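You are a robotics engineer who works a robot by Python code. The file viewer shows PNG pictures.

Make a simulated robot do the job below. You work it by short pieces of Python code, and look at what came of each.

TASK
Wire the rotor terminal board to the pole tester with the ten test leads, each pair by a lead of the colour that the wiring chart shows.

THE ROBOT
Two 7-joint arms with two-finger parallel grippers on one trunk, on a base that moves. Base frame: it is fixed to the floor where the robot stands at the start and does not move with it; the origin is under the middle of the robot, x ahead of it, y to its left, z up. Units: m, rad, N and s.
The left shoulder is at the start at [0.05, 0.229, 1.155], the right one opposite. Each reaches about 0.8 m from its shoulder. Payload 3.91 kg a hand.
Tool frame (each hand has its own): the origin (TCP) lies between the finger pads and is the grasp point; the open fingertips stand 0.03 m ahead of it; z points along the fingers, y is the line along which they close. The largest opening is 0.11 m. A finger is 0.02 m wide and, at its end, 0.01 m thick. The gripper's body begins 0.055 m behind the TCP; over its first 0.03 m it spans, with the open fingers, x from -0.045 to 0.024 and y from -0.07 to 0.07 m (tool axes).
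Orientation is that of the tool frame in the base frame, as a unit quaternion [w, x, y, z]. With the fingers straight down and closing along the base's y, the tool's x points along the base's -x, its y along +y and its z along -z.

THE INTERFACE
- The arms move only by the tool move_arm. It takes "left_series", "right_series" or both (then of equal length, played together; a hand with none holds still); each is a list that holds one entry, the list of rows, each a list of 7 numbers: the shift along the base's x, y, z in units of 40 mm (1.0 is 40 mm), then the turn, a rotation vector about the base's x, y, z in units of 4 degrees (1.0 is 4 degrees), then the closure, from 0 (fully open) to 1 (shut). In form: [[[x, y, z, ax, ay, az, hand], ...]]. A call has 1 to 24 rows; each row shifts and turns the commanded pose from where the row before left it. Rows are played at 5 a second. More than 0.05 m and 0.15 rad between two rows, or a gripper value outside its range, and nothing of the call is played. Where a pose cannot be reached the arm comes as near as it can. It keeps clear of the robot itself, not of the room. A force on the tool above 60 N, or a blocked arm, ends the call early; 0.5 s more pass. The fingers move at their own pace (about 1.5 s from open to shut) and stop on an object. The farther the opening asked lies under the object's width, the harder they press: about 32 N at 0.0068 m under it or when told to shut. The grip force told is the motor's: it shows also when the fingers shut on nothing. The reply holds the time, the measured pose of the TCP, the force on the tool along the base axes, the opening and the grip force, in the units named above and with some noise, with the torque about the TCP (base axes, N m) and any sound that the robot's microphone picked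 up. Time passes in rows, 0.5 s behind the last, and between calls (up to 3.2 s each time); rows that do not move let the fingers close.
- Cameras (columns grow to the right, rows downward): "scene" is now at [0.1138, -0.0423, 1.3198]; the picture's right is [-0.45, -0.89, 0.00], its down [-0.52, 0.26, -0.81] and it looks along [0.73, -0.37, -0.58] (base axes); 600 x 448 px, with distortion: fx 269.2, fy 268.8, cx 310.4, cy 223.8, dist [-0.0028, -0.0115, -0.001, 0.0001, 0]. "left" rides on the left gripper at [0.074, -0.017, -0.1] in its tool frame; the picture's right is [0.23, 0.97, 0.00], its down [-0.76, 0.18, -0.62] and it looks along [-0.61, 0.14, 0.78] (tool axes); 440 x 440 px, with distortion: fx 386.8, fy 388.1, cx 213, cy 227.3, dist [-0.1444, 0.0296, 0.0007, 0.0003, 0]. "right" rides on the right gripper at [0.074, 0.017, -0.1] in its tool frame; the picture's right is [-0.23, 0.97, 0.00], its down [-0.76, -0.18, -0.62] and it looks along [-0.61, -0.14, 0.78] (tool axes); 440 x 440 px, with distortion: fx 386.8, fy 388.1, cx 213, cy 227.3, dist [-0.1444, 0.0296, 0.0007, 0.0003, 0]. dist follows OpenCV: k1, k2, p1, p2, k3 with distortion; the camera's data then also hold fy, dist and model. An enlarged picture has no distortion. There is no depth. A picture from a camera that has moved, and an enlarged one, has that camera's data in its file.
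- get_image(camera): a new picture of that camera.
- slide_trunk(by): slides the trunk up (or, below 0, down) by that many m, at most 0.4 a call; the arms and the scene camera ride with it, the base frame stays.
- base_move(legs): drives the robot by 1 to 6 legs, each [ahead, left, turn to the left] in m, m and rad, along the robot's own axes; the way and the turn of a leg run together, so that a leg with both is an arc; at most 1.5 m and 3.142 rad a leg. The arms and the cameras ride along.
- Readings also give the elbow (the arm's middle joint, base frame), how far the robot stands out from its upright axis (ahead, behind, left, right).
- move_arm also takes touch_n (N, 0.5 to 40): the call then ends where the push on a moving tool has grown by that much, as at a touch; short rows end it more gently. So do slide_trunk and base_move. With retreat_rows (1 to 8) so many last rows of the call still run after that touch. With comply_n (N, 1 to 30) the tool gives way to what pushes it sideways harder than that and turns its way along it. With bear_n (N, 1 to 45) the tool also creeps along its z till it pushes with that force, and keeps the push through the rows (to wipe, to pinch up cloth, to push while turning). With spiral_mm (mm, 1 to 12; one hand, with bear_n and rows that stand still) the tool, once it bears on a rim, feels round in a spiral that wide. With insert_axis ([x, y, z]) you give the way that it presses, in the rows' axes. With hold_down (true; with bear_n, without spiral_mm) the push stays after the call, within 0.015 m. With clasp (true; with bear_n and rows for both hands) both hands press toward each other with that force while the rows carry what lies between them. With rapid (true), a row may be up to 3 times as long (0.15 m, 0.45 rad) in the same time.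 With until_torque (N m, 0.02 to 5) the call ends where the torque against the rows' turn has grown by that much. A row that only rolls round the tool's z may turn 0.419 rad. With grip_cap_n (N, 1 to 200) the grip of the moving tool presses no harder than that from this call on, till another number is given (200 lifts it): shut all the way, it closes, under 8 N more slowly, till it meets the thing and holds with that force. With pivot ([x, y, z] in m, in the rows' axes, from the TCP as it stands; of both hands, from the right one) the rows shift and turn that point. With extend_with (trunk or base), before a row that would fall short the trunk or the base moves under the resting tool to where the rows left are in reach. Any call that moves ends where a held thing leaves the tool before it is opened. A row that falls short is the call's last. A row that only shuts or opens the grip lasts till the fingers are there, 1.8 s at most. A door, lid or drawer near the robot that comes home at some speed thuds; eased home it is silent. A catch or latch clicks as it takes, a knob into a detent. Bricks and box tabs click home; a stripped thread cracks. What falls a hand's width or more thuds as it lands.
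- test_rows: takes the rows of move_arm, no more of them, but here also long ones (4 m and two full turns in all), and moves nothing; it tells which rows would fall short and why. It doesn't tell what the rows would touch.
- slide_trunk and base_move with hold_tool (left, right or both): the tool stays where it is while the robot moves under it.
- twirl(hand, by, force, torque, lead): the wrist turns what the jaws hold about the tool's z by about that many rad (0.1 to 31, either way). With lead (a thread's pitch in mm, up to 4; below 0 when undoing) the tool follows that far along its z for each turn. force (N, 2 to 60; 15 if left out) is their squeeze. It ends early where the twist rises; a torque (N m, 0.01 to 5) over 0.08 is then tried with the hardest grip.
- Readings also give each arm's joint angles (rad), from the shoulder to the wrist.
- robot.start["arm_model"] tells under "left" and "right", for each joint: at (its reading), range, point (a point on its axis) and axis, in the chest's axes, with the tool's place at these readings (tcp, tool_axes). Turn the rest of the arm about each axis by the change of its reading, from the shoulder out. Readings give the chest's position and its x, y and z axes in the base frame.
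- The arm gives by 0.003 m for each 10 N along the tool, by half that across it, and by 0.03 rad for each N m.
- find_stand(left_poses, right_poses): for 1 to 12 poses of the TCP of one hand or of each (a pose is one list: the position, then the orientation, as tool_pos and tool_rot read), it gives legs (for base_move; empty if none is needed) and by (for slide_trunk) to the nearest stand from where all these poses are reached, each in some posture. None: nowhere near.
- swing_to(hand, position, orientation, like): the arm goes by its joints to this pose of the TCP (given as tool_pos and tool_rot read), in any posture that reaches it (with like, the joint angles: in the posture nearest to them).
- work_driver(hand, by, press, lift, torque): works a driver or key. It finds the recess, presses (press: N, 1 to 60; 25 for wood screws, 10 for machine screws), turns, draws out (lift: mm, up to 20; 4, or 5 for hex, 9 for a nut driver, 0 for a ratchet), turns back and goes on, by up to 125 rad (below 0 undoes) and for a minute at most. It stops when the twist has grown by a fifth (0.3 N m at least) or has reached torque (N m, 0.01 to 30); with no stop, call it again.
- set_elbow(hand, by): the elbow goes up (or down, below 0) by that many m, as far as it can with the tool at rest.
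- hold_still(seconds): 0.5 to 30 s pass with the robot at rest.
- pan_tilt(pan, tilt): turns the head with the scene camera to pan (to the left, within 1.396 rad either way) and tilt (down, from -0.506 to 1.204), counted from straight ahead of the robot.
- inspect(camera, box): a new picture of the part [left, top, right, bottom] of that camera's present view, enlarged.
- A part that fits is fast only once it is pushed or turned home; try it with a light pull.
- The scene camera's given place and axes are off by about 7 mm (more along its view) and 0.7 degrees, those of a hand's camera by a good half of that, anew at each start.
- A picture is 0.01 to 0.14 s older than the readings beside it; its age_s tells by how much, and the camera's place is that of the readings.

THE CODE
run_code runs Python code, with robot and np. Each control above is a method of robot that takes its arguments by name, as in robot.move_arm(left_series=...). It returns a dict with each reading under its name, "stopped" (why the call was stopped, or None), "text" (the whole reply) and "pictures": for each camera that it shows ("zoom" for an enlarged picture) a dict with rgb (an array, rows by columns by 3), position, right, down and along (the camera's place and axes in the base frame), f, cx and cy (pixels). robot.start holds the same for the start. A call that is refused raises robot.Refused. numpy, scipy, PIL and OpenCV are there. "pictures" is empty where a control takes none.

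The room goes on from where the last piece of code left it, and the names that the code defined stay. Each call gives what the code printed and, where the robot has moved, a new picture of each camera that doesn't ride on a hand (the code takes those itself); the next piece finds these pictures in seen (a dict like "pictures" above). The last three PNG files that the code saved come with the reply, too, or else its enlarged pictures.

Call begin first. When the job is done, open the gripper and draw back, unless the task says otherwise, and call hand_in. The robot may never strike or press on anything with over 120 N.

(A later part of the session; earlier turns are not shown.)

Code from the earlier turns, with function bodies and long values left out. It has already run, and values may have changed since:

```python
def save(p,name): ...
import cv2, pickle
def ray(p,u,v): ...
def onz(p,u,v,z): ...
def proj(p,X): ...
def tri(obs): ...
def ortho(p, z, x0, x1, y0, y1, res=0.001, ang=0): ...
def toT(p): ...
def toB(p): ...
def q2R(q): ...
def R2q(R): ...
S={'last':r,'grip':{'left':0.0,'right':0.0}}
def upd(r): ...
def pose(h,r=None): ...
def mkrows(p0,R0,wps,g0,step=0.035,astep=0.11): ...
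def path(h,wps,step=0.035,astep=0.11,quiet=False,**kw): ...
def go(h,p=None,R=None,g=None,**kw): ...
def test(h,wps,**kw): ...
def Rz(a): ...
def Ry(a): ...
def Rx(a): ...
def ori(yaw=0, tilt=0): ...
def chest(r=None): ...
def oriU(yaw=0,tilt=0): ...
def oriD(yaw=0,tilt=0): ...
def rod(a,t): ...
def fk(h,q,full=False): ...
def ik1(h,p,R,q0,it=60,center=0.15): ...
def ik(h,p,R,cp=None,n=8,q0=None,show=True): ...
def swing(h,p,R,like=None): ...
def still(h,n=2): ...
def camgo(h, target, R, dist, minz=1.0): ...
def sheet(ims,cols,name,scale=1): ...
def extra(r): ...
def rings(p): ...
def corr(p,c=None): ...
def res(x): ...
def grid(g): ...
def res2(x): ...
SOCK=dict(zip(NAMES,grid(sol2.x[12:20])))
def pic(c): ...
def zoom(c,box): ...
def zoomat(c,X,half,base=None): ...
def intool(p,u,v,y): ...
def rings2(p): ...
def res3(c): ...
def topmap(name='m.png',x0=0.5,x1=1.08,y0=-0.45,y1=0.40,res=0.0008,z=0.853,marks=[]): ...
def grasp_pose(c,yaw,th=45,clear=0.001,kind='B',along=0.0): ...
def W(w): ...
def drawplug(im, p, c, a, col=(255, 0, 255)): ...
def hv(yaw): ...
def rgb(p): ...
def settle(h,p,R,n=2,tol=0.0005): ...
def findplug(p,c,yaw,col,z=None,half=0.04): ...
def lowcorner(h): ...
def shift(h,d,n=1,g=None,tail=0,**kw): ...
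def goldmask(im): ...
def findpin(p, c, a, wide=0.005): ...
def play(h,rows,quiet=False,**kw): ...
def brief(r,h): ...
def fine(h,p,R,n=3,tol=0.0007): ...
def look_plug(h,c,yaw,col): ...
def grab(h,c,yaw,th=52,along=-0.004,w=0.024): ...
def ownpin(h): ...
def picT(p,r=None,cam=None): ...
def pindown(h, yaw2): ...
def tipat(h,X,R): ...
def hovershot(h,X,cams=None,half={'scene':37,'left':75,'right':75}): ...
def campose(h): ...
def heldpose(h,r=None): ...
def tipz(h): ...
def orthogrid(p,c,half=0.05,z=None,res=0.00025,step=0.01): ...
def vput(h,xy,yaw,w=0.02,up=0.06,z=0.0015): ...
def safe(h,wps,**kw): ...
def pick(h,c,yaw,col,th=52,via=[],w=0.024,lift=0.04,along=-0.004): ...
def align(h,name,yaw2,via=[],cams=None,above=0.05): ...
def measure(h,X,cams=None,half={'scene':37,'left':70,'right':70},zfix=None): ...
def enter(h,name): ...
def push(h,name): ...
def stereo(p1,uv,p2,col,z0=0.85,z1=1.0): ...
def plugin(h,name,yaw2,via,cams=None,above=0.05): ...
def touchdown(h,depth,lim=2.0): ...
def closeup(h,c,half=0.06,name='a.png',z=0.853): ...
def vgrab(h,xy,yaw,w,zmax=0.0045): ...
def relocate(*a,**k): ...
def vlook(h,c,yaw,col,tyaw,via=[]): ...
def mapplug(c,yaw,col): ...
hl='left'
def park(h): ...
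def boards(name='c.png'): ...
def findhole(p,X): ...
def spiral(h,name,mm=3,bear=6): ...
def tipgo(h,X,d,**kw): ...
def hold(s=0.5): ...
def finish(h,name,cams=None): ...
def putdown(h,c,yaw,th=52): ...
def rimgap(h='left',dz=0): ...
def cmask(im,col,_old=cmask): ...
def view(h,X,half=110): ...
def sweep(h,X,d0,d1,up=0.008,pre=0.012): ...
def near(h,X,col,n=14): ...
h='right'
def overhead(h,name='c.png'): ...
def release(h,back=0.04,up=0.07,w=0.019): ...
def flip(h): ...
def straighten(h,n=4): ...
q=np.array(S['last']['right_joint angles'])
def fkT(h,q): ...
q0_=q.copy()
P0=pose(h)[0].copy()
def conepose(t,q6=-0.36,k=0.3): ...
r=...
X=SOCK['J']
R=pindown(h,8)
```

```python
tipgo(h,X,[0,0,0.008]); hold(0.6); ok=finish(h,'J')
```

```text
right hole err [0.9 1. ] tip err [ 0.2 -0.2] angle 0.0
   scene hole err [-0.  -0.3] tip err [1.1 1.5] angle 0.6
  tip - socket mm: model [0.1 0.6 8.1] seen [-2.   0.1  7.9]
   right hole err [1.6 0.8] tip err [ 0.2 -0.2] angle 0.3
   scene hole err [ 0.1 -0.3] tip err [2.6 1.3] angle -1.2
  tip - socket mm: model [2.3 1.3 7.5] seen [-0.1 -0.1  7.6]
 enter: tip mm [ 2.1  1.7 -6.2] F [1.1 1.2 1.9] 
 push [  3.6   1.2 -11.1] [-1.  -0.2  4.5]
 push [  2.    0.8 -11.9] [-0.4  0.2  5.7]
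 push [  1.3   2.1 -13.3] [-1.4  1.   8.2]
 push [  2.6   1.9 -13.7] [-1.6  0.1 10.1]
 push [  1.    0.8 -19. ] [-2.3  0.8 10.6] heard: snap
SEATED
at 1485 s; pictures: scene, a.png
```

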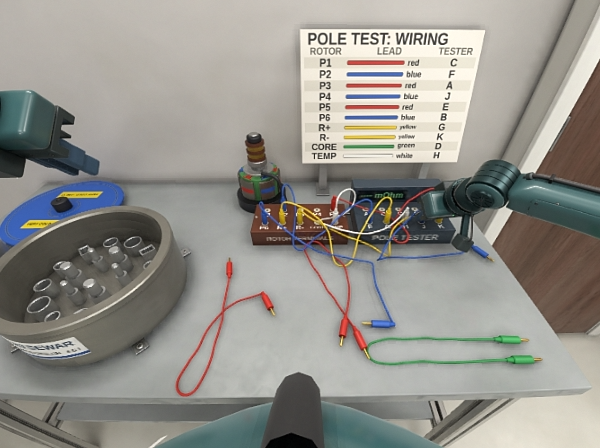

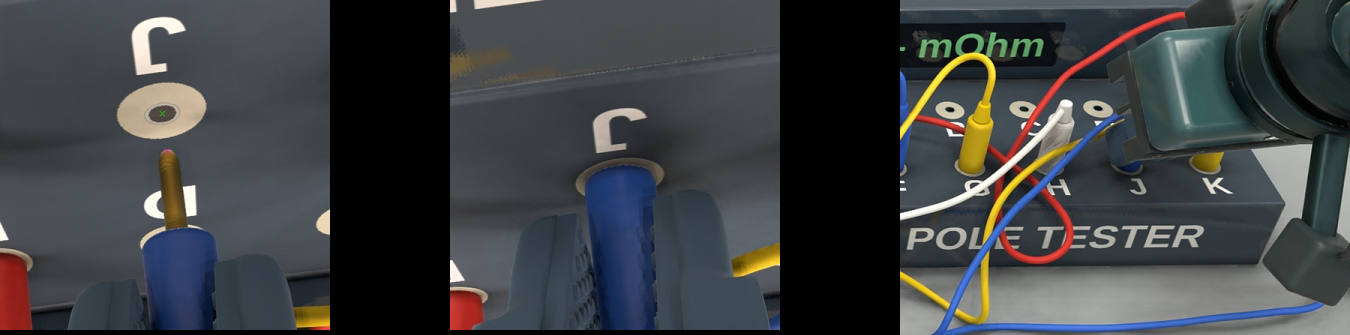

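```python
release(h)
R=pose(h)[1]
safe(h,[([0.72,-0.36,1.06],R)],quiet=True); hold(0.5); print(S['last']['right_joint angles'])
boards(); topmap()
```

```text
F before opening [2.6 0.5 5.3]
[1.552, 1.48, -1.367, 2.075, 1.365, -1.141, 0.497]
at 1494 s; pictures: scene, c.png, m.png
```

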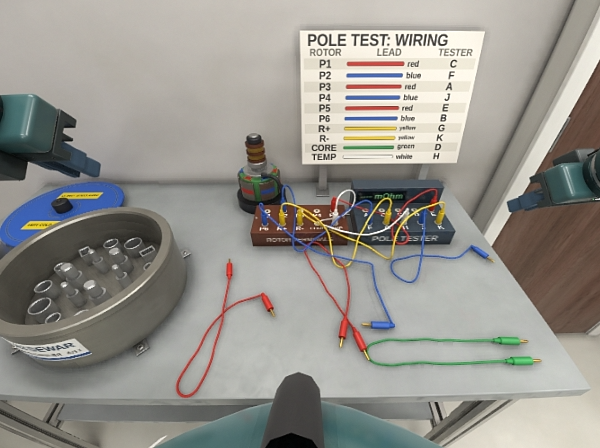

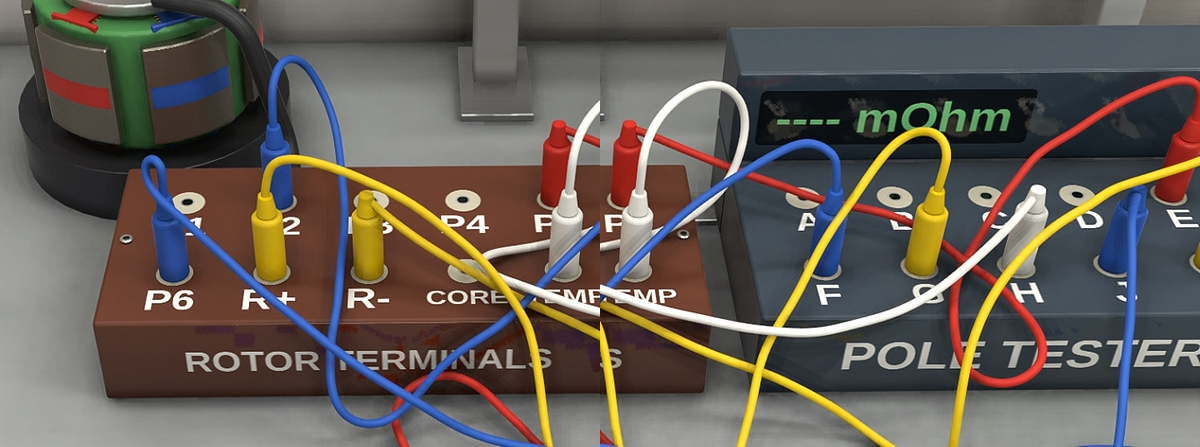

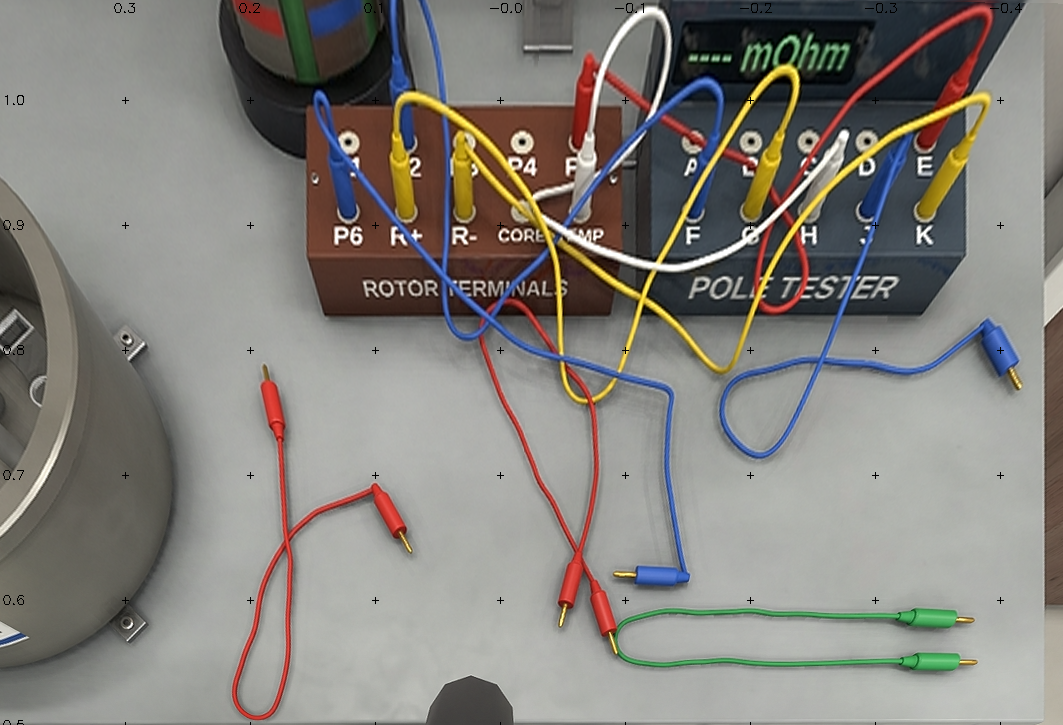

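```python
o=mapplug([0.62,-0.125],88,'blue'); print(o)
c,yaw=o
ims=pick(h,c,yaw,'blue',along=-0.005,via=[([0.68,-0.28,1.04],oriU(165,-20)),([0.65,-0.22,1.02],oriU(130,15))])
sheet(ims,2,'a.png'); print(S['last']['right_joint angles'])
```

```text
plug [ 0.6177 -0.1261] yaw 87.6 len 0.0373 wid 0.0150
(array([ 0.6178, -0.1249]), np.float64(87.60068023115764))
plug [ 0.6177 -0.1231] yaw 87.2 len 0.0374 wid 0.0128
 by tip [ 0.6178 -0.1224] diff mm [ 0.  -0.5]
touch: corner z 0.8500 F [ 0.1 -0.6  2.2]
right t 1511.1 p [ 0.6168 -0.1405  0.8776] z [ 0.04   0.788 -0.615] y [ 0.999 -0.049  0.002] F [-1.4 -0.8  3.3] w 0.0114 gf 31.6 
held (array([-0.0045,  0.0005,  0.0262]), array([0.6171, 0.    , 0.7869])) tip px [123.5  76.1] [-0.138 -0.99 ] corner ahead 0.0119
right t 1512.3 p [ 0.6167 -0.1413  0.9154] z [ 0.04   0.784 -0.62 ] y [ 0.999 -0.048  0.004] F [ 0.5 -0.2 -0.3] w 0.0114 gf 32.1 
own tip px (array([123.7,  75.1]), array([-0.128, -0.992]), np.float64(0.0141)) pred [123.5  76.1]
[1.086, 1.227, -1.443, 2.101, 2.028, -0.728, 2.089]
at 1513 s; pictures: scene, a.png
```

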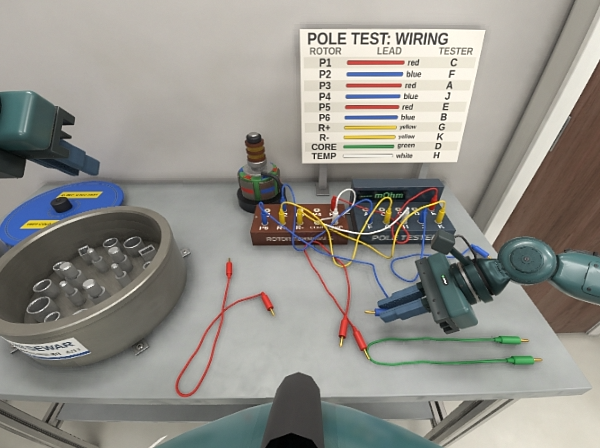

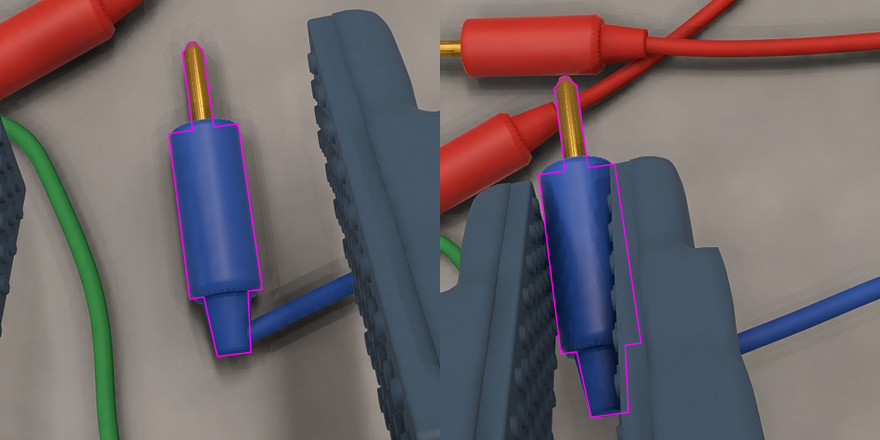

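```python
X=SOCK['B']; R=pindown(h,5)
safe(h,[([0.66,-0.15,0.96],oriU(130,15)),([0.71,-0.17,1.0],oriU(165,-20)),(tipat(h,X+[-0.12,0,0.075],R),R)],quiet=True,step=0.025); hold(0.5); z0=zoom('scene',[235,150,460,318])
r=safe(h,[(tipat(h,X+[-0.05,-0.015,0.075],R),R),(tipat(h,X+[0.004,0,0.06],R),R)],quiet=True,step=0.02); r=hold(0.5); print(S['last']['right_joint angles'],toT(r['right_force']).round(1))
z1=zoom('scene',[235,150,460,318]); sheet([z0,z1],2,'b.png'); view(h,X,140)
```

```text
[1.58, 0.654, -1.59, 1.452, 1.108, -1.075, 0.827] [ 0.1 -0.4  0. ]
at 1521 s; pictures: scene, b.png, a.png
```

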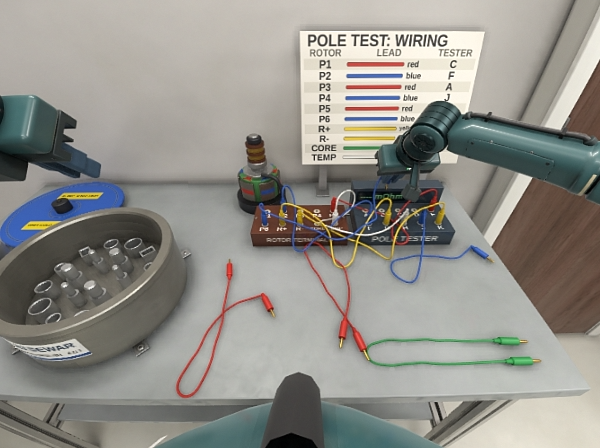

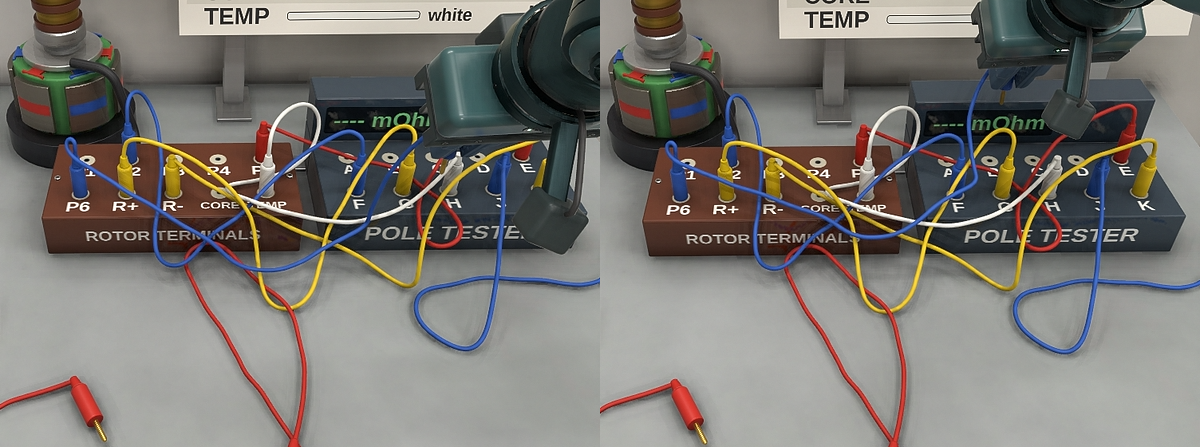

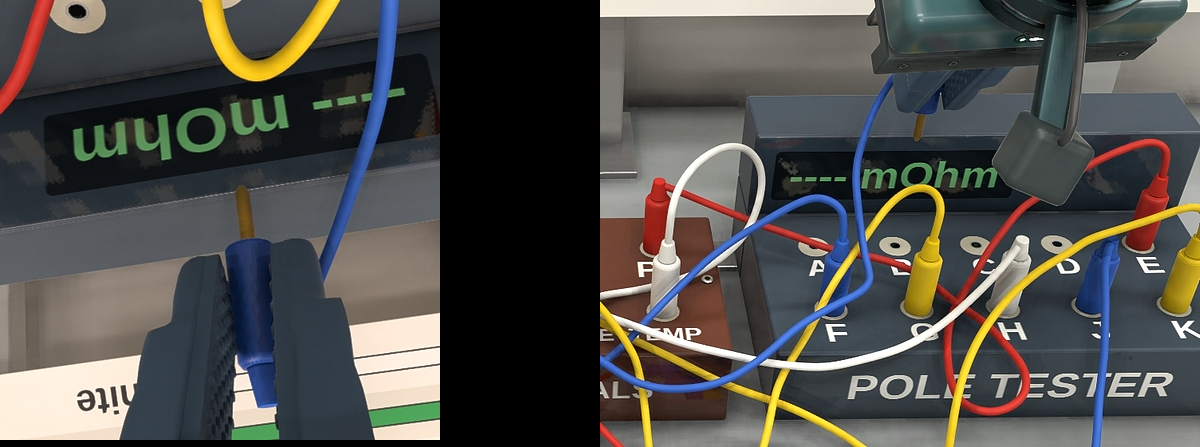

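```python
r=safe(h,[(tipat(h,X+[0.002,0,0.014],R),R)],quiet=True,step=0.008,touch_n=6); r=hold(0.6); print(((tipz(h)-X)*1000).round(1),toT(r['right_force']).round(1)); view(h,X)
```

```text
[-1.4  0.9 15.1] [-0.3 -0.2  1. ]
at 1523 s; pictures: scene, a.png
```

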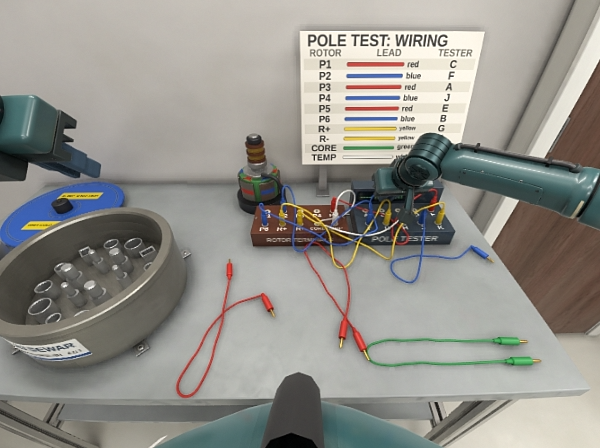

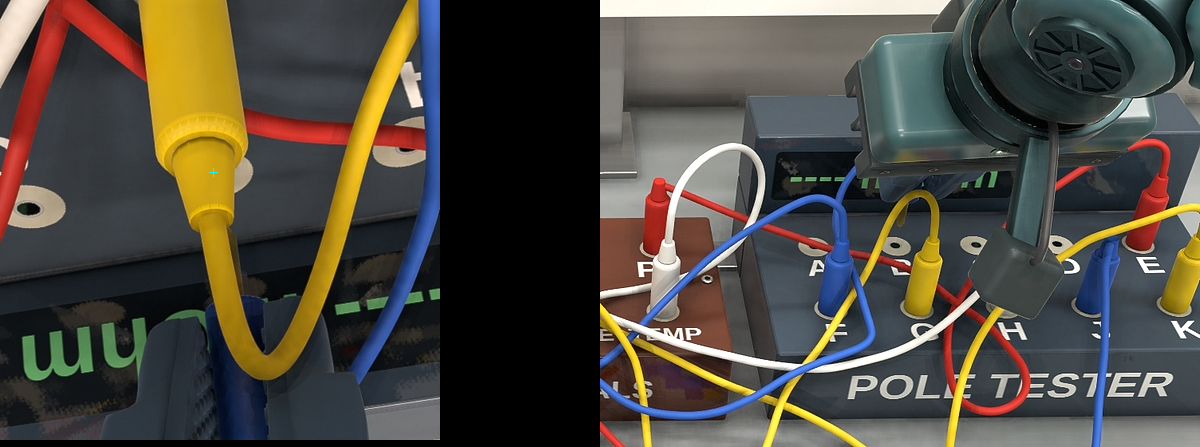

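```python
R=pindown(h,24)
r=safe(h,[(tipat(h,X+[0.0,0,0.016],R),R)],quiet=True,astep=0.06,touch_n=6); r=hold(0.6); print(((tipz(h)-X)*1000).round(1),toT(r['right_force']).round(1)); view(h,X)
```

```text
[ 0.1 -0.3 16.6] [0.1 0.4 0. ]
at 1526 s; pictures: scene, a.png
```

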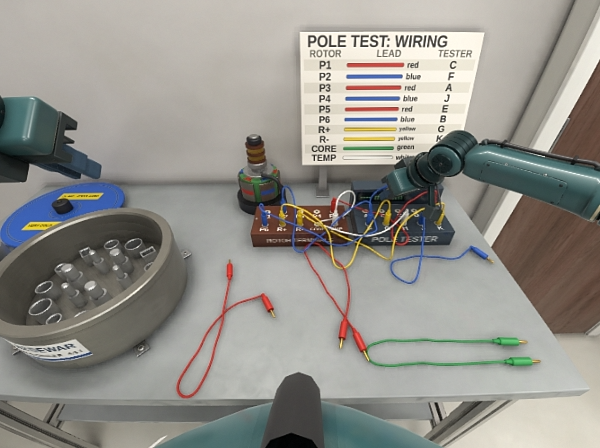

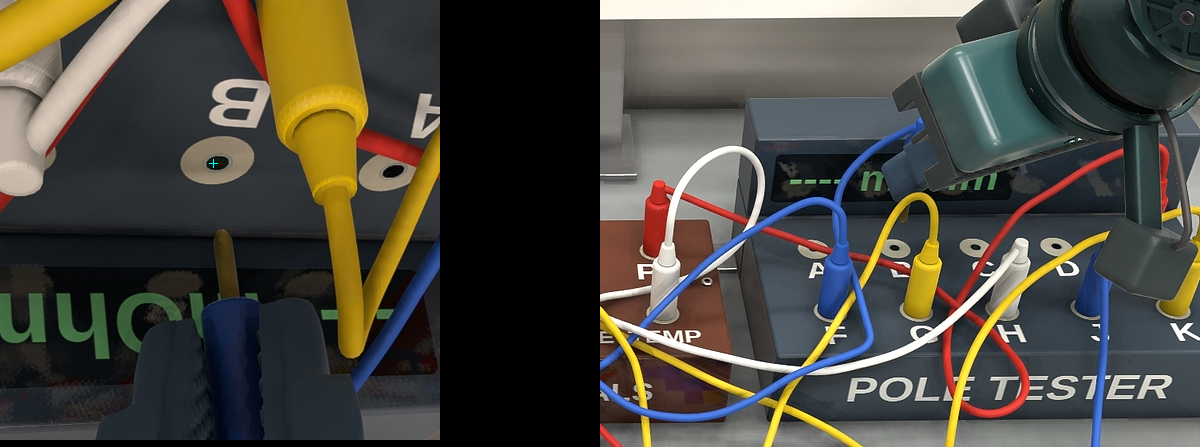

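```python
tipgo(h,X,[0,0,0.008]); hold(0.6); ok=finish(h,'B')
```

```text
right hole err [ 0.6 -0.1] tip err [ 0.5 -0.2] angle 1.6
   scene unused
  tip - socket mm: model [-0.   0.2  8.2] seen [-0.2  0.1  8.2]
 enter: tip mm [-0.2  0.6 -5.2] F [1.9 1.7 4.8] 
 push [ -0.2   1.5 -12.9] [2.3 0.9 4. ]
 push [  0.6   0.3 -11.2] [ 1.6 -0.4  5.8]
 push [  0.1   0.5 -12.9] [0.8 0.9 8.7]
 push [  0.9  -0.3 -15.2] [ 1.5 -0.5  9.2] heard: snap
 push [  0.3   0.1 -18.3] [ 0.9 -0.8 11.7]
SEATED
at 1537 s; pictures: scene, a.png
```

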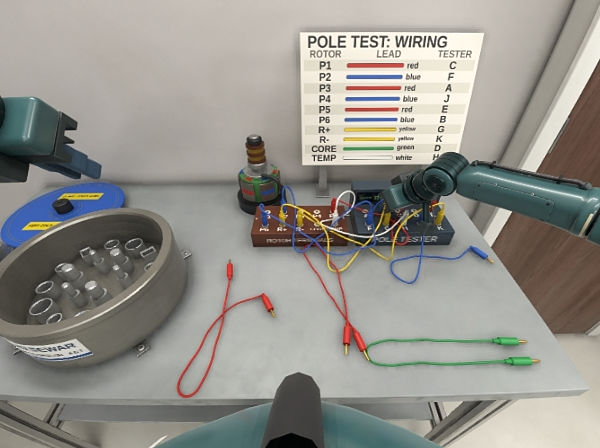

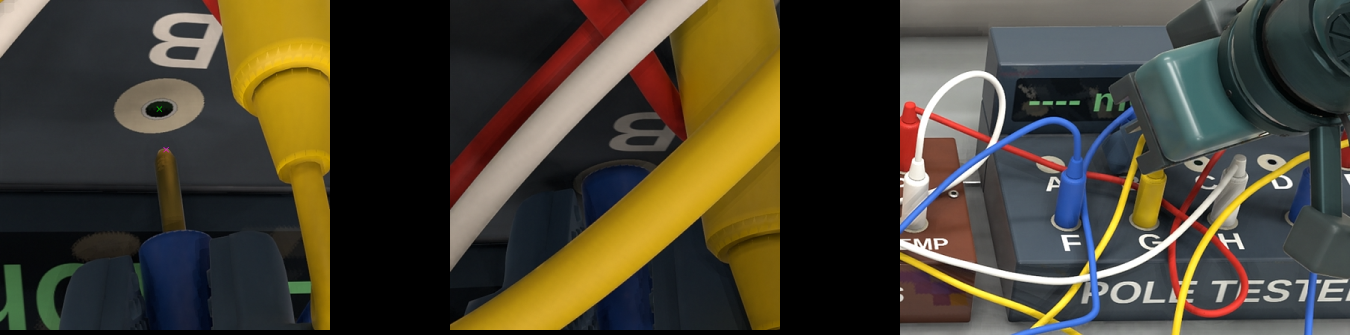

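```python
release(h)
R=pose(h)[1]
safe(h,[([0.8,-0.26,1.07],R),([0.72,-0.36,1.06],pindown(h,8))],quiet=True); hold(0.5); print(S['last']['right_joint angles'])
boards(); topmap()
```

```text
F before opening [5.  0.8 5.4]
right t 1540.6 p [ 0.8885 -0.1913  0.9313] z [ 0.566  0.257 -0.783] y [-0.413  0.911  0.001] F [ 1.7 -0.2  2.8] w 0.019 gf 0.1 STOP
Traceback (most recent call last):
  File "code159", line 1, in <module>
    release(h)
    ~~~~~~~^^^
  File "code142", line 6, in release
    if r['stopped']: brief(r,h); raise RuntimeError('caught on the way out')
                                 ^^^^^^^^^^^^^^^^^^^^^^^^^^^^^^^^^^^^^^^^^^^
RuntimeError: caught on the way out
at 1541 s; pictures: scene
```

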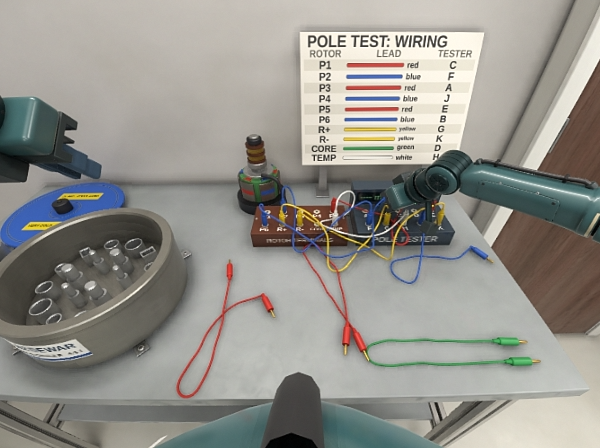

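```python
r=hold(1.0); print(toT(r['right_force']).round(1), r.get('right_torque'), pose(h)[0]); print(r['text'])
sheet([cv2.resize(rgb(pic(h)),(600,600)),zoom('scene',[355,165,460,245])],2,'a.png')
```

```text
[ 1.9 -1.1  3.2] None [ 0.8885 -0.1913  0.9313]
t: 1541.8
left_tool_pos: [0.7344, 0.0179, 1.16]
left_tool_rot: [0.068, 0.921, -0.186, 0.336]
left_force: [0.3, -0.5, -0.4]
left_mean force: [-0.17, 0.15, -0.1]
left_ft_torque: [0.0, -0.03, 0.02]
left_gripper_width: 0.0162
left_grip_force: 0.0
left_joint angles: [1.93, 1.333, -1.37, 2.283, -1.717, 1.527, 0.951]
left_elbow: [0.5692, 0.3407, 1.1971]
right_tool_pos: [0.7449, -0.5207, 0.9313]
right_tool_rot: [0.329, -0.013, 0.944, 0.006]
right_force: [1.3, -1.7, 3.2]
right_mean force: [1.14, -1.12, 3.19]
right_ft_torque: [0.1, 0.07, -0.01]
right_gripper_width: 0.0189
right_grip_force: 0.1
right_joint angles: [1.414, 0.742, -1.581, 1.435, 1.237, -0.799, 0.377]
right_elbow: [0.3358, -0.5914, 1.1231]
trunk travel left (down, up): [-0.379, 0.124]
robot x, y, heading: [0.2371, -0.0898, -0.402]
stands out: [0.668, 0.295, 0.589, 0.486]
chest position: [0.2367, -0.0895, 1.1594]
chest axes: [[0.9194, -0.3933, 0.0002], [0.3933, 0.9194, 0.0], [-0.0001, 0.0001, 1.0]]
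head pan, tilt: [0.0, 0.698]
at 1542 s; pictures: scene, a.png
```

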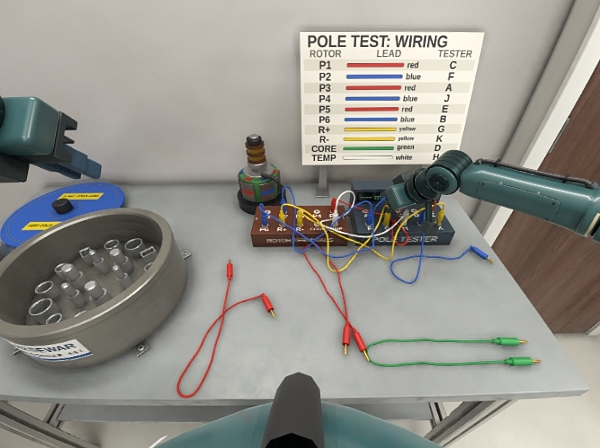

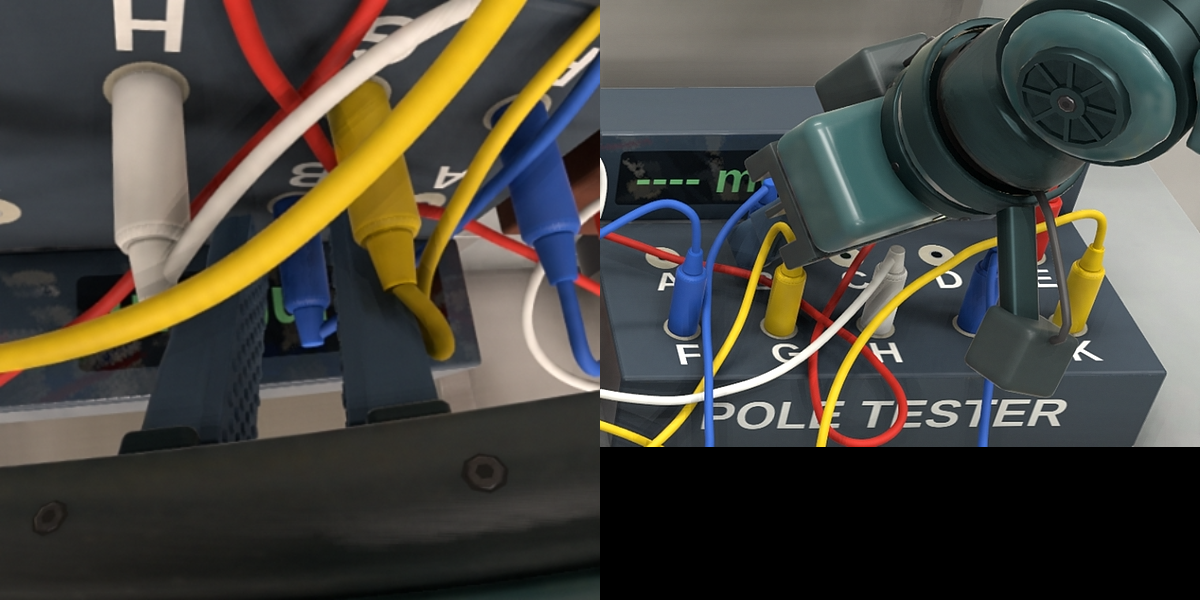

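```python
P,Rr=pose(h)
r=shift(h,[0,-0.001,0.009],n=3,touch_n=6,quiet=True); r=hold(0.5); print(toT(r['right_force']).round(1))
P,Rr=pose(h); r=path(h,[(P-Rr[:,2]*0.03+[0,0,0.012],Rr),(P-Rr[:,2]*0.04+[0,0,0.07],Rr)],step=0.008,quiet=True,touch_n=5); brief(r,h)
if not r['stopped']:
    safe(h,[([0.8,-0.26,1.07],Rr),([0.72,-0.36,1.06],pindown(h,8))],quiet=True); hold(0.5); print(S['last']['right_joint angles'])
    boards(); topmap()
```

```text
[-0.  -0.4 -1.2]
right t 1548.0 p [ 0.8636 -0.2045  1.0396] z [ 0.567  0.25  -0.785] y [-0.408  0.913 -0.003] F [-0.5 -0.1 -0.9] w 0.0192 gf 0.0 
[1.588, 1.461, -1.4, 2.065, 1.358, -1.14, 0.503]
at 1550 s; pictures: scene, c.png, m.png
```

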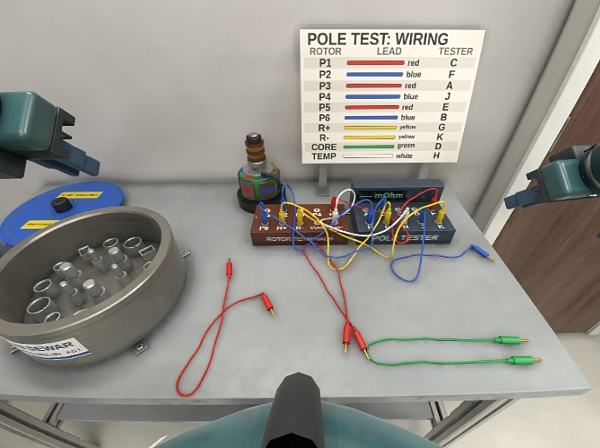

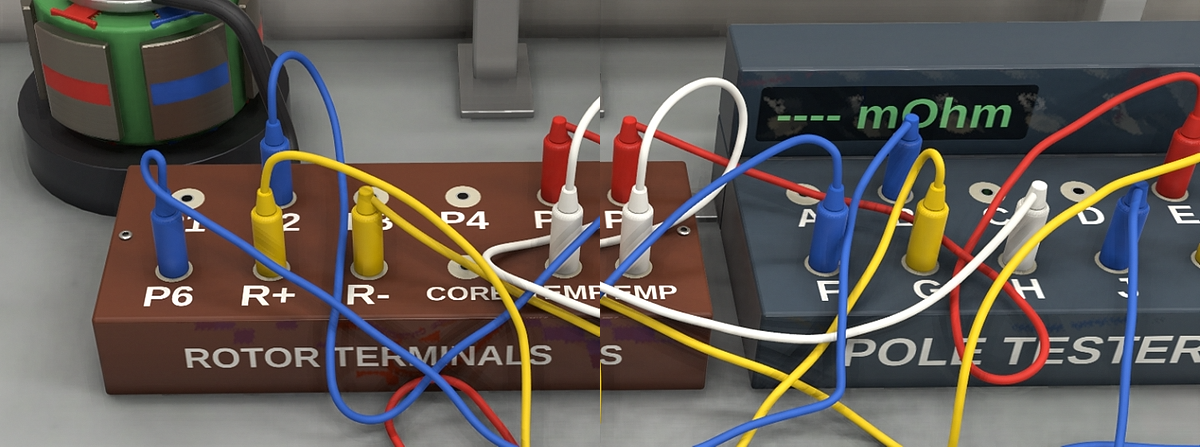

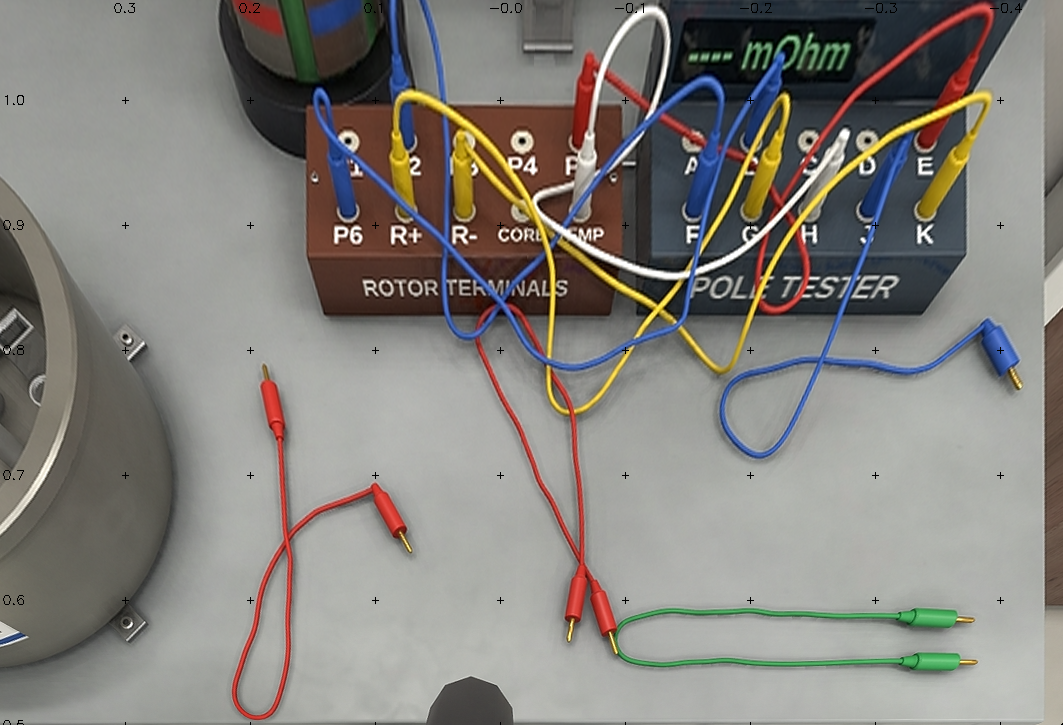

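```python
c=[0.585,-0.346]; yaw=-91
p,Rg=grasp_pose(c,yaw,52)
print('right'); ik(h,p,Rg,n=14); print('left'); ik(hl,p,Rg,n=14)
Rc=pindown(h,5); pc=tipat(h,SOCK['CORE'],Rc); print('CORE'); ik(h,pc,Rc); ik(hl,pc,Rc)
t=test(h,[([0.68,-0.34,1.02],oriU(225,-10)),([0.62,-0.34,0.98],oriU(260,25)),(p+[0,0,0.06],Rg),(p,Rg),(p+[0,0,0.06],Rg),([0.66,-0.28,0.98],oriU(260,25)),([0.72,-0.2,1.0],oriU(225,-10)),(pc+[-0.08,0,0.08],Rc),(pc,Rc)],step=0.15,astep=0.45); print(t['text'])
t=test(hl,[([0.70,0.1,1.08],oriU(-50,35)),([0.64,-0.2,1.02],oriU(-85,45)),(p+[0,0,0.06],Rg),(p,Rg),(p+[0,0,0.06],Rg),([0.66,-0.2,0.98],oriU(-120,25)),([0.72,-0.1,1.0],oriU(180,-15)),(pc+[-0.08,0,0.08],Rc),(pc,Rc)],step=0.15,astep=0.45); print(t['text'])
```

```text
right
   right [ 0.01 -0.22 -0.02  2.13 -1.2  -1.82 -2.08] margin 0.18 elbow [ 0.32 -0.15  0.85] 
   right [ 0.01 -0.26  0.01  2.13  1.91  1.78  1.05] margin 0.14 elbow [ 0.32 -0.14  0.86] 
   right [ 1.65  0.77 -2.26  2.13  1.14 -1.91 -0.11] margin 0.10 elbow [ 0.53 -0.42  1.16] cur
   right [ 1.52  0.83 -2.1   2.13 -2.08  2.01  2.97] margin 0.00 elbow [ 0.52 -0.44  1.13] 
left
   left [ 1.09 -0.33 -1.61  1.17 -1.95  0.6  -0.11] margin 0.07 elbow [0.56 0.12 1.02] cur
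CORE
   right [ 1.35  0.32 -1.46  1.52  0.75 -1.31  1.17] margin 0.69 elbow [ 0.59 -0.3   1.09] cur
   right [ 1.63  0.29 -1.84  1.52 -2.17  1.1  -1.78] margin 0.69 elbow [ 0.6  -0.29  1.17] 
   left [ 1.38  0.1  -1.5   1.34  0.73 -1.42  1.38] margin 0.51 elbow [0.61 0.25 1.1 ] 
   left [ 1.65  0.07 -1.87  1.34 -2.12  1.21 -1.59] margin 0.48 elbow [0.61 0.24 1.17] cur
every row is in reach
every row is in reach
at 1550 s; pictures: scene
```

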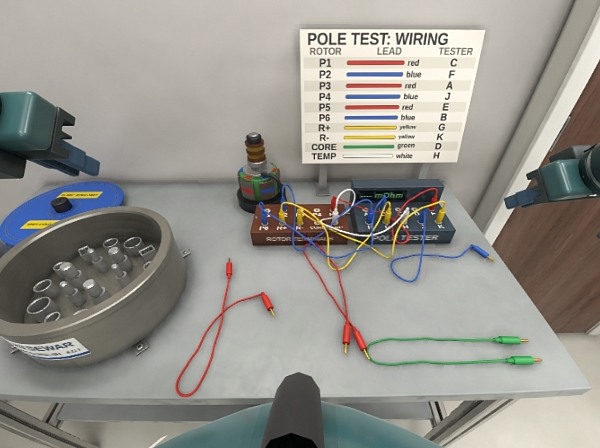

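```python
o=mapplug([0.80,-0.398],-155,'blue'); print(o); c,yaw=o
safe(h,[([c[0]-0.03,c[1]-0.01,1.02],oriU(yaw,-10),W(0.03)),([c[0],c[1],0.95],oriU(yaw,0))],quiet=True); hold(0.6); print(S['last']['right_joint angles'])
c2,yaw2,im=look_plug(h,c,yaw,'blue'); sheet([rgb(pic(h)),im],2,'a.png')
```

```text
plug [ 0.7997 -0.396 ] yaw -152.2 len 0.0433 wid 0.0196
(array([ 0.7987, -0.3965]), np.float64(-152.21488923773208))
[1.517, 0.916, -1.555, 1.18, 1.548, -1.534, -0.227]
plug [ 0.7983 -0.3947] yaw -151.1 len 0.0357 wid 0.0129
 by tip [ 0.7962 -0.3956] diff mm [-1.  -0.4]
at 1553 s; pictures: scene, a.png
```

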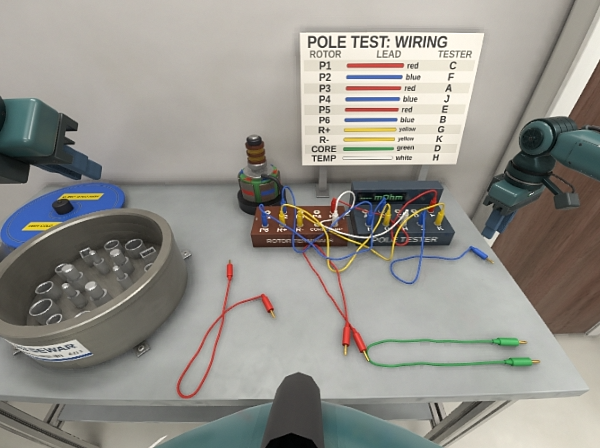

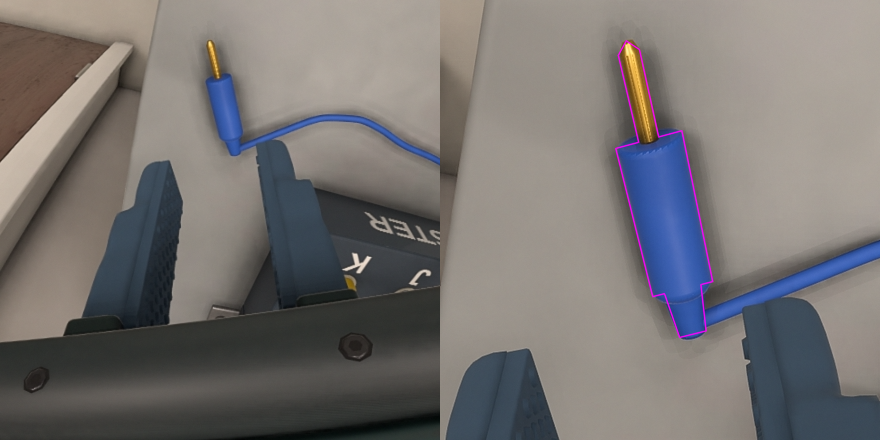

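```python
xy=c2[:2]+0.003*hv(yaw2)[:2]
pg,Rg=grasp_pose([0.665,-0.35],-95,52); ik(h,pg,Rg)
relocate(h,xy,yaw2,0.024,[0.665,-0.35],-98,lift=0.03)
safe(h,[([0.68,-0.42,1.04],oriU(-130,-15))],quiet=True); hold(0.8); topmap(x0=0.5,x1=1.0,y0=-0.45,y1=0.1,res=0.0007)
```

```text
right [ 0.28 -0.22  0.07  1.78 -1.21 -1.82 -1.98] margin 0.18 elbow [ 0.41 -0.15  0.88] 
   right [ 1.6   0.68 -2.16  1.78  1.16 -1.87 -0.32] margin 0.14 elbow [ 0.55 -0.4   1.16] cur
   right [ 0.28 -0.27  0.12  1.78  1.89  1.77  1.15] margin 0.13 elbow [ 0.41 -0.14  0.88] 
   right [ 1.54  0.71 -2.08  1.78 -2.03  1.92  2.8 ] margin 0.09 elbow [ 0.55 -0.41  1.14] 
touch: corner z 0.8495 F [-0.6 -0.9  4.4]
right t 1561.0 p [ 0.7945 -0.3976  0.8795] z [ 0.  0. -1.] y [-0.487  0.874  0.   ] F [-0.1 -0.5  3.3] w 0.0116 gf 31.8 
right t 1569.0 p [ 0.6651 -0.3502  0.9449] z [ 0.004  0.005 -1.   ] y [-0.991  0.134 -0.003] F [ 0.6 -0.7  0.4] w 0.0236 gf 0.1
at 1571 s; pictures: scene, m.png
```

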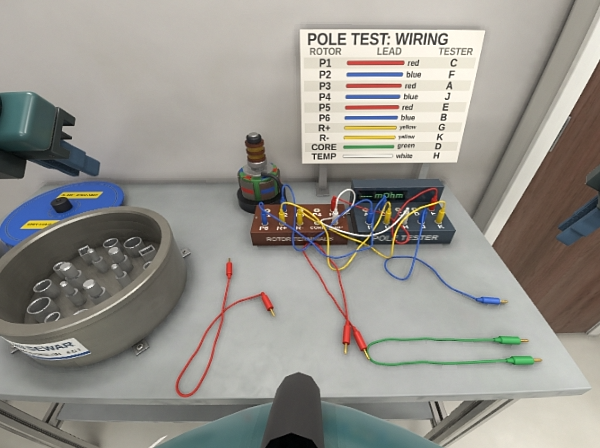

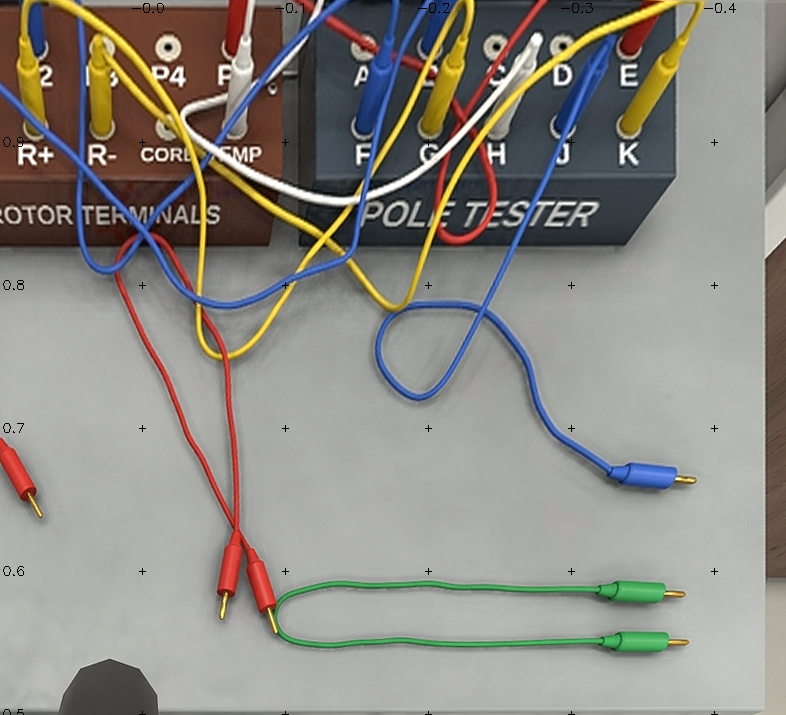

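```python
c,yaw=mapplug([0.666,-0.353],-97,'blue')
ims=pick(h,c,yaw,'blue',along=-0.005,via=[([0.67,-0.36,0.99],oriU(-105,25))])
print(S['last']['right_joint angles'])
safe(h,[([0.60,-0.33,0.94],oriU(-120,20)),([0.56,-0.28,0.95],oriU(-150,-10)),([0.54,-0.24,0.97],pindown(h,15))],quiet=True,step=0.02); r=hold(0.6); print(S['last']['right_joint angles'],toT(r['right_force']).round(1))
sheet(ims+[cv2.resize(rgb(pic(h)),(440,440))],3,'a.png'); sheet([zoom('scene',[300,180,540,360])],1,'b.png',1.4)
```

```text
plug [ 0.6652 -0.3497] yaw -94.2 len 0.0433 wid 0.0168
plug [ 0.6657 -0.3479] yaw -96.2 len 0.0372 wid 0.0129
 by tip [ 0.6655 -0.3485] diff mm [-0.1  0.6]
touch: corner z 0.8504 F [ 0.1 -0.8  2.4]
right t 1584.7 p [ 0.6688 -0.3275  0.8767] z [-0.088 -0.786 -0.611] y [-0.994  0.112 -0.   ] F [-0.2  0.2  3.4] w 0.0116 gf 32.5 
held (array([-0.0016,  0.0007,  0.0299]), array([0.6127, 0.    , 0.7903])) tip px [121.9  53. ] [-0.127 -0.992] corner ahead 0.0072
right t 1586.1 p [ 0.6675 -0.3298  0.9137] z [-0.088 -0.784 -0.614] y [-0.994  0.111  0.001] F [ 0.3  0.2 -0.2] w 0.0116 gf 32.5 
own tip px (array([121.8,  53. ]), array([-0.13 , -0.992]), np.float64(0.0133)) pred [121.9  53. ]
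[1.703, 0.688, -2.166, 1.827, 1.25, -1.916, -0.323]
right hand would fall short: row 7, 8 (row 7: joint 4 at its end (1 is at the shoulder); short by 0.018 m and 0.192 rad; the last pose is in reach with the trunk moved by -0.25 m; with extend_with the robot looks for a place from which the rows are in reach)
Traceback (most recent call last):
  File "code165", line 4, in <module>
    safe(h,[([0.60,-0.33,0.94],oriU(-120,20)),([0.56,-0.28,0.95],oriU(-150,-10)),([0.54,-0.24,0.97],pindown(h,15))],quiet=True,step=0.02); r=hold(0.6); print(S['last']['right_joint angles'],toT(r['right_force']).round(1))
    ~~~~^^^^^^^^^^^^^^^^^^^^^^^^^^^^^^^^^^^^^^^^^^^^^^^^^^^^^^^^^^^^^^^^^^^^^^^^^^^^^^^^^^^^^^^^^^^^^^^^^^^^^^^^^^^^^^^^^^^^^^^^^^^^^^^^^
  File "code49", line 4, in safe
    if 'every row is in reach' not in t: print(t); raise RuntimeError('short')
                                                   ^^^^^^^^^^^^^^^^^^^^^^^^^^^
RuntimeError: short
at 1587 s; pictures: scene, 2429_zoom.png, 2444_zoom.png, 2447_zoom.png
```

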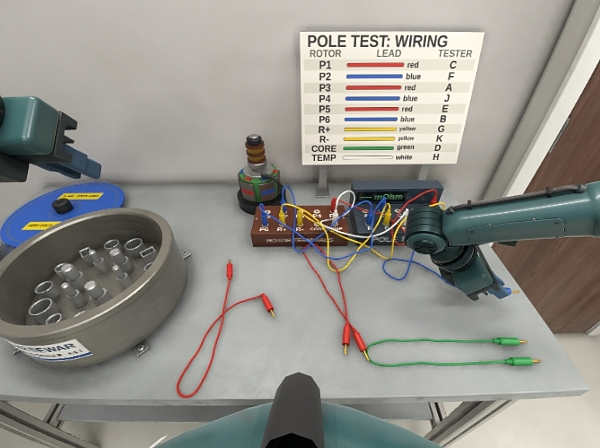

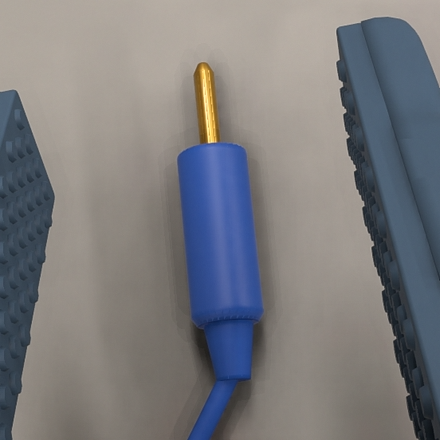

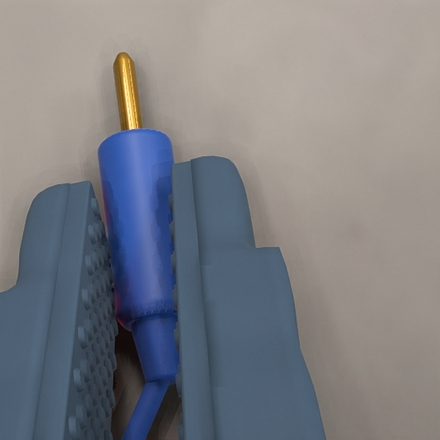

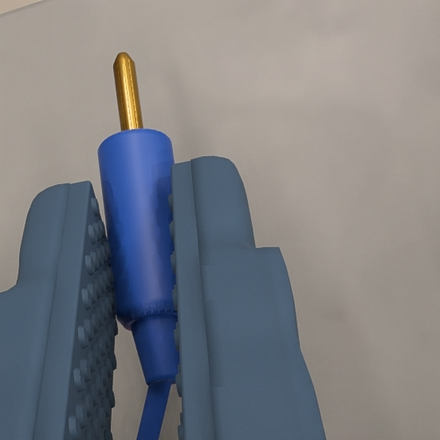

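```python
safe(h,[([0.60,-0.33,0.925],oriU(-115,30)),([0.55,-0.27,0.925],oriU(-130,20))],quiet=True,step=0.02); r=hold(0.6); print(S['last']['right_joint angles'],toT(r['right_force']).round(1))
sheet([zoom('scene',[300,180,540,360]),rgb(pic(h))],2,'b.png',1.0)
```

```text
[1.745, 1.063, -1.97, 2.274, 1.581, -1.658, 0.314] [-0.7  0.3 -0.1]
at 1590 s; pictures: scene, b.png
```

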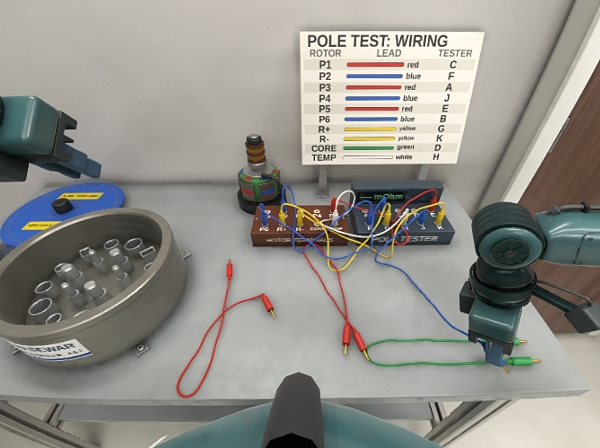

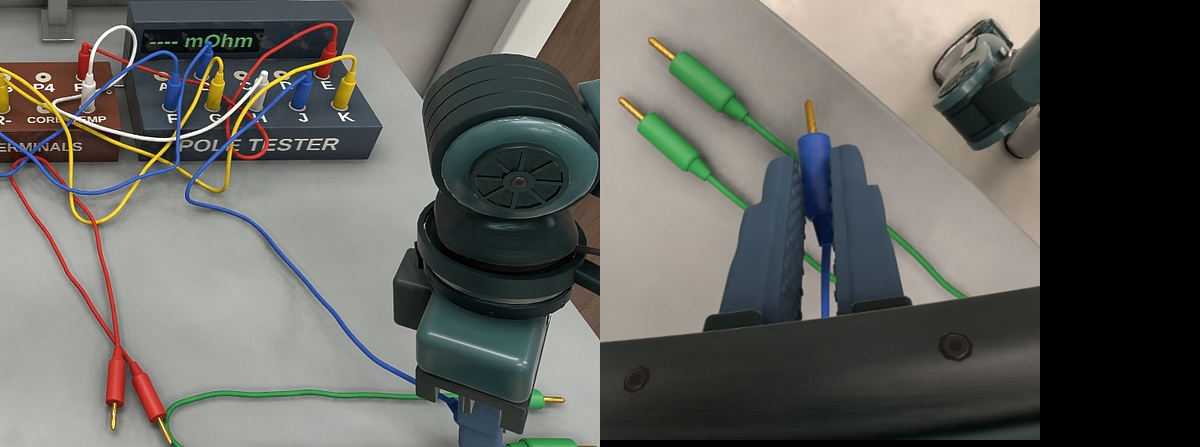

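```python
X=SOCK['P4']; R=pindown(h,3)
safe(h,[([0.60,-0.18,0.96],oriU(-150,0)),([0.67,-0.08,1.0],oriU(-172,-25)),(tipat(h,X+[-0.14,0.0,0.085],R),R)],quiet=True,step=0.02); hold(0.5); z0=zoom('scene',[235,150,460,318])
r=safe(h,[(tipat(h,X+[-0.05,0.0,0.085],R),R),(tipat(h,X+[0.006,0,0.07],R),R)],quiet=True,step=0.015); r=hold(0.5); print(S['last']['right_joint angles'],toT(r['right_force']).round(1))
z1=zoom('scene',[235,150,460,318]); sheet([z0,z1],2,'b.png'); view(h,X,140)
```

```text
[1.707, 0.22, -1.751, 1.264, 1.15, -1.127, 1.131] [-0.5 -0.6 -1.3]
at 1597 s; pictures: scene, b.png, a.png
```

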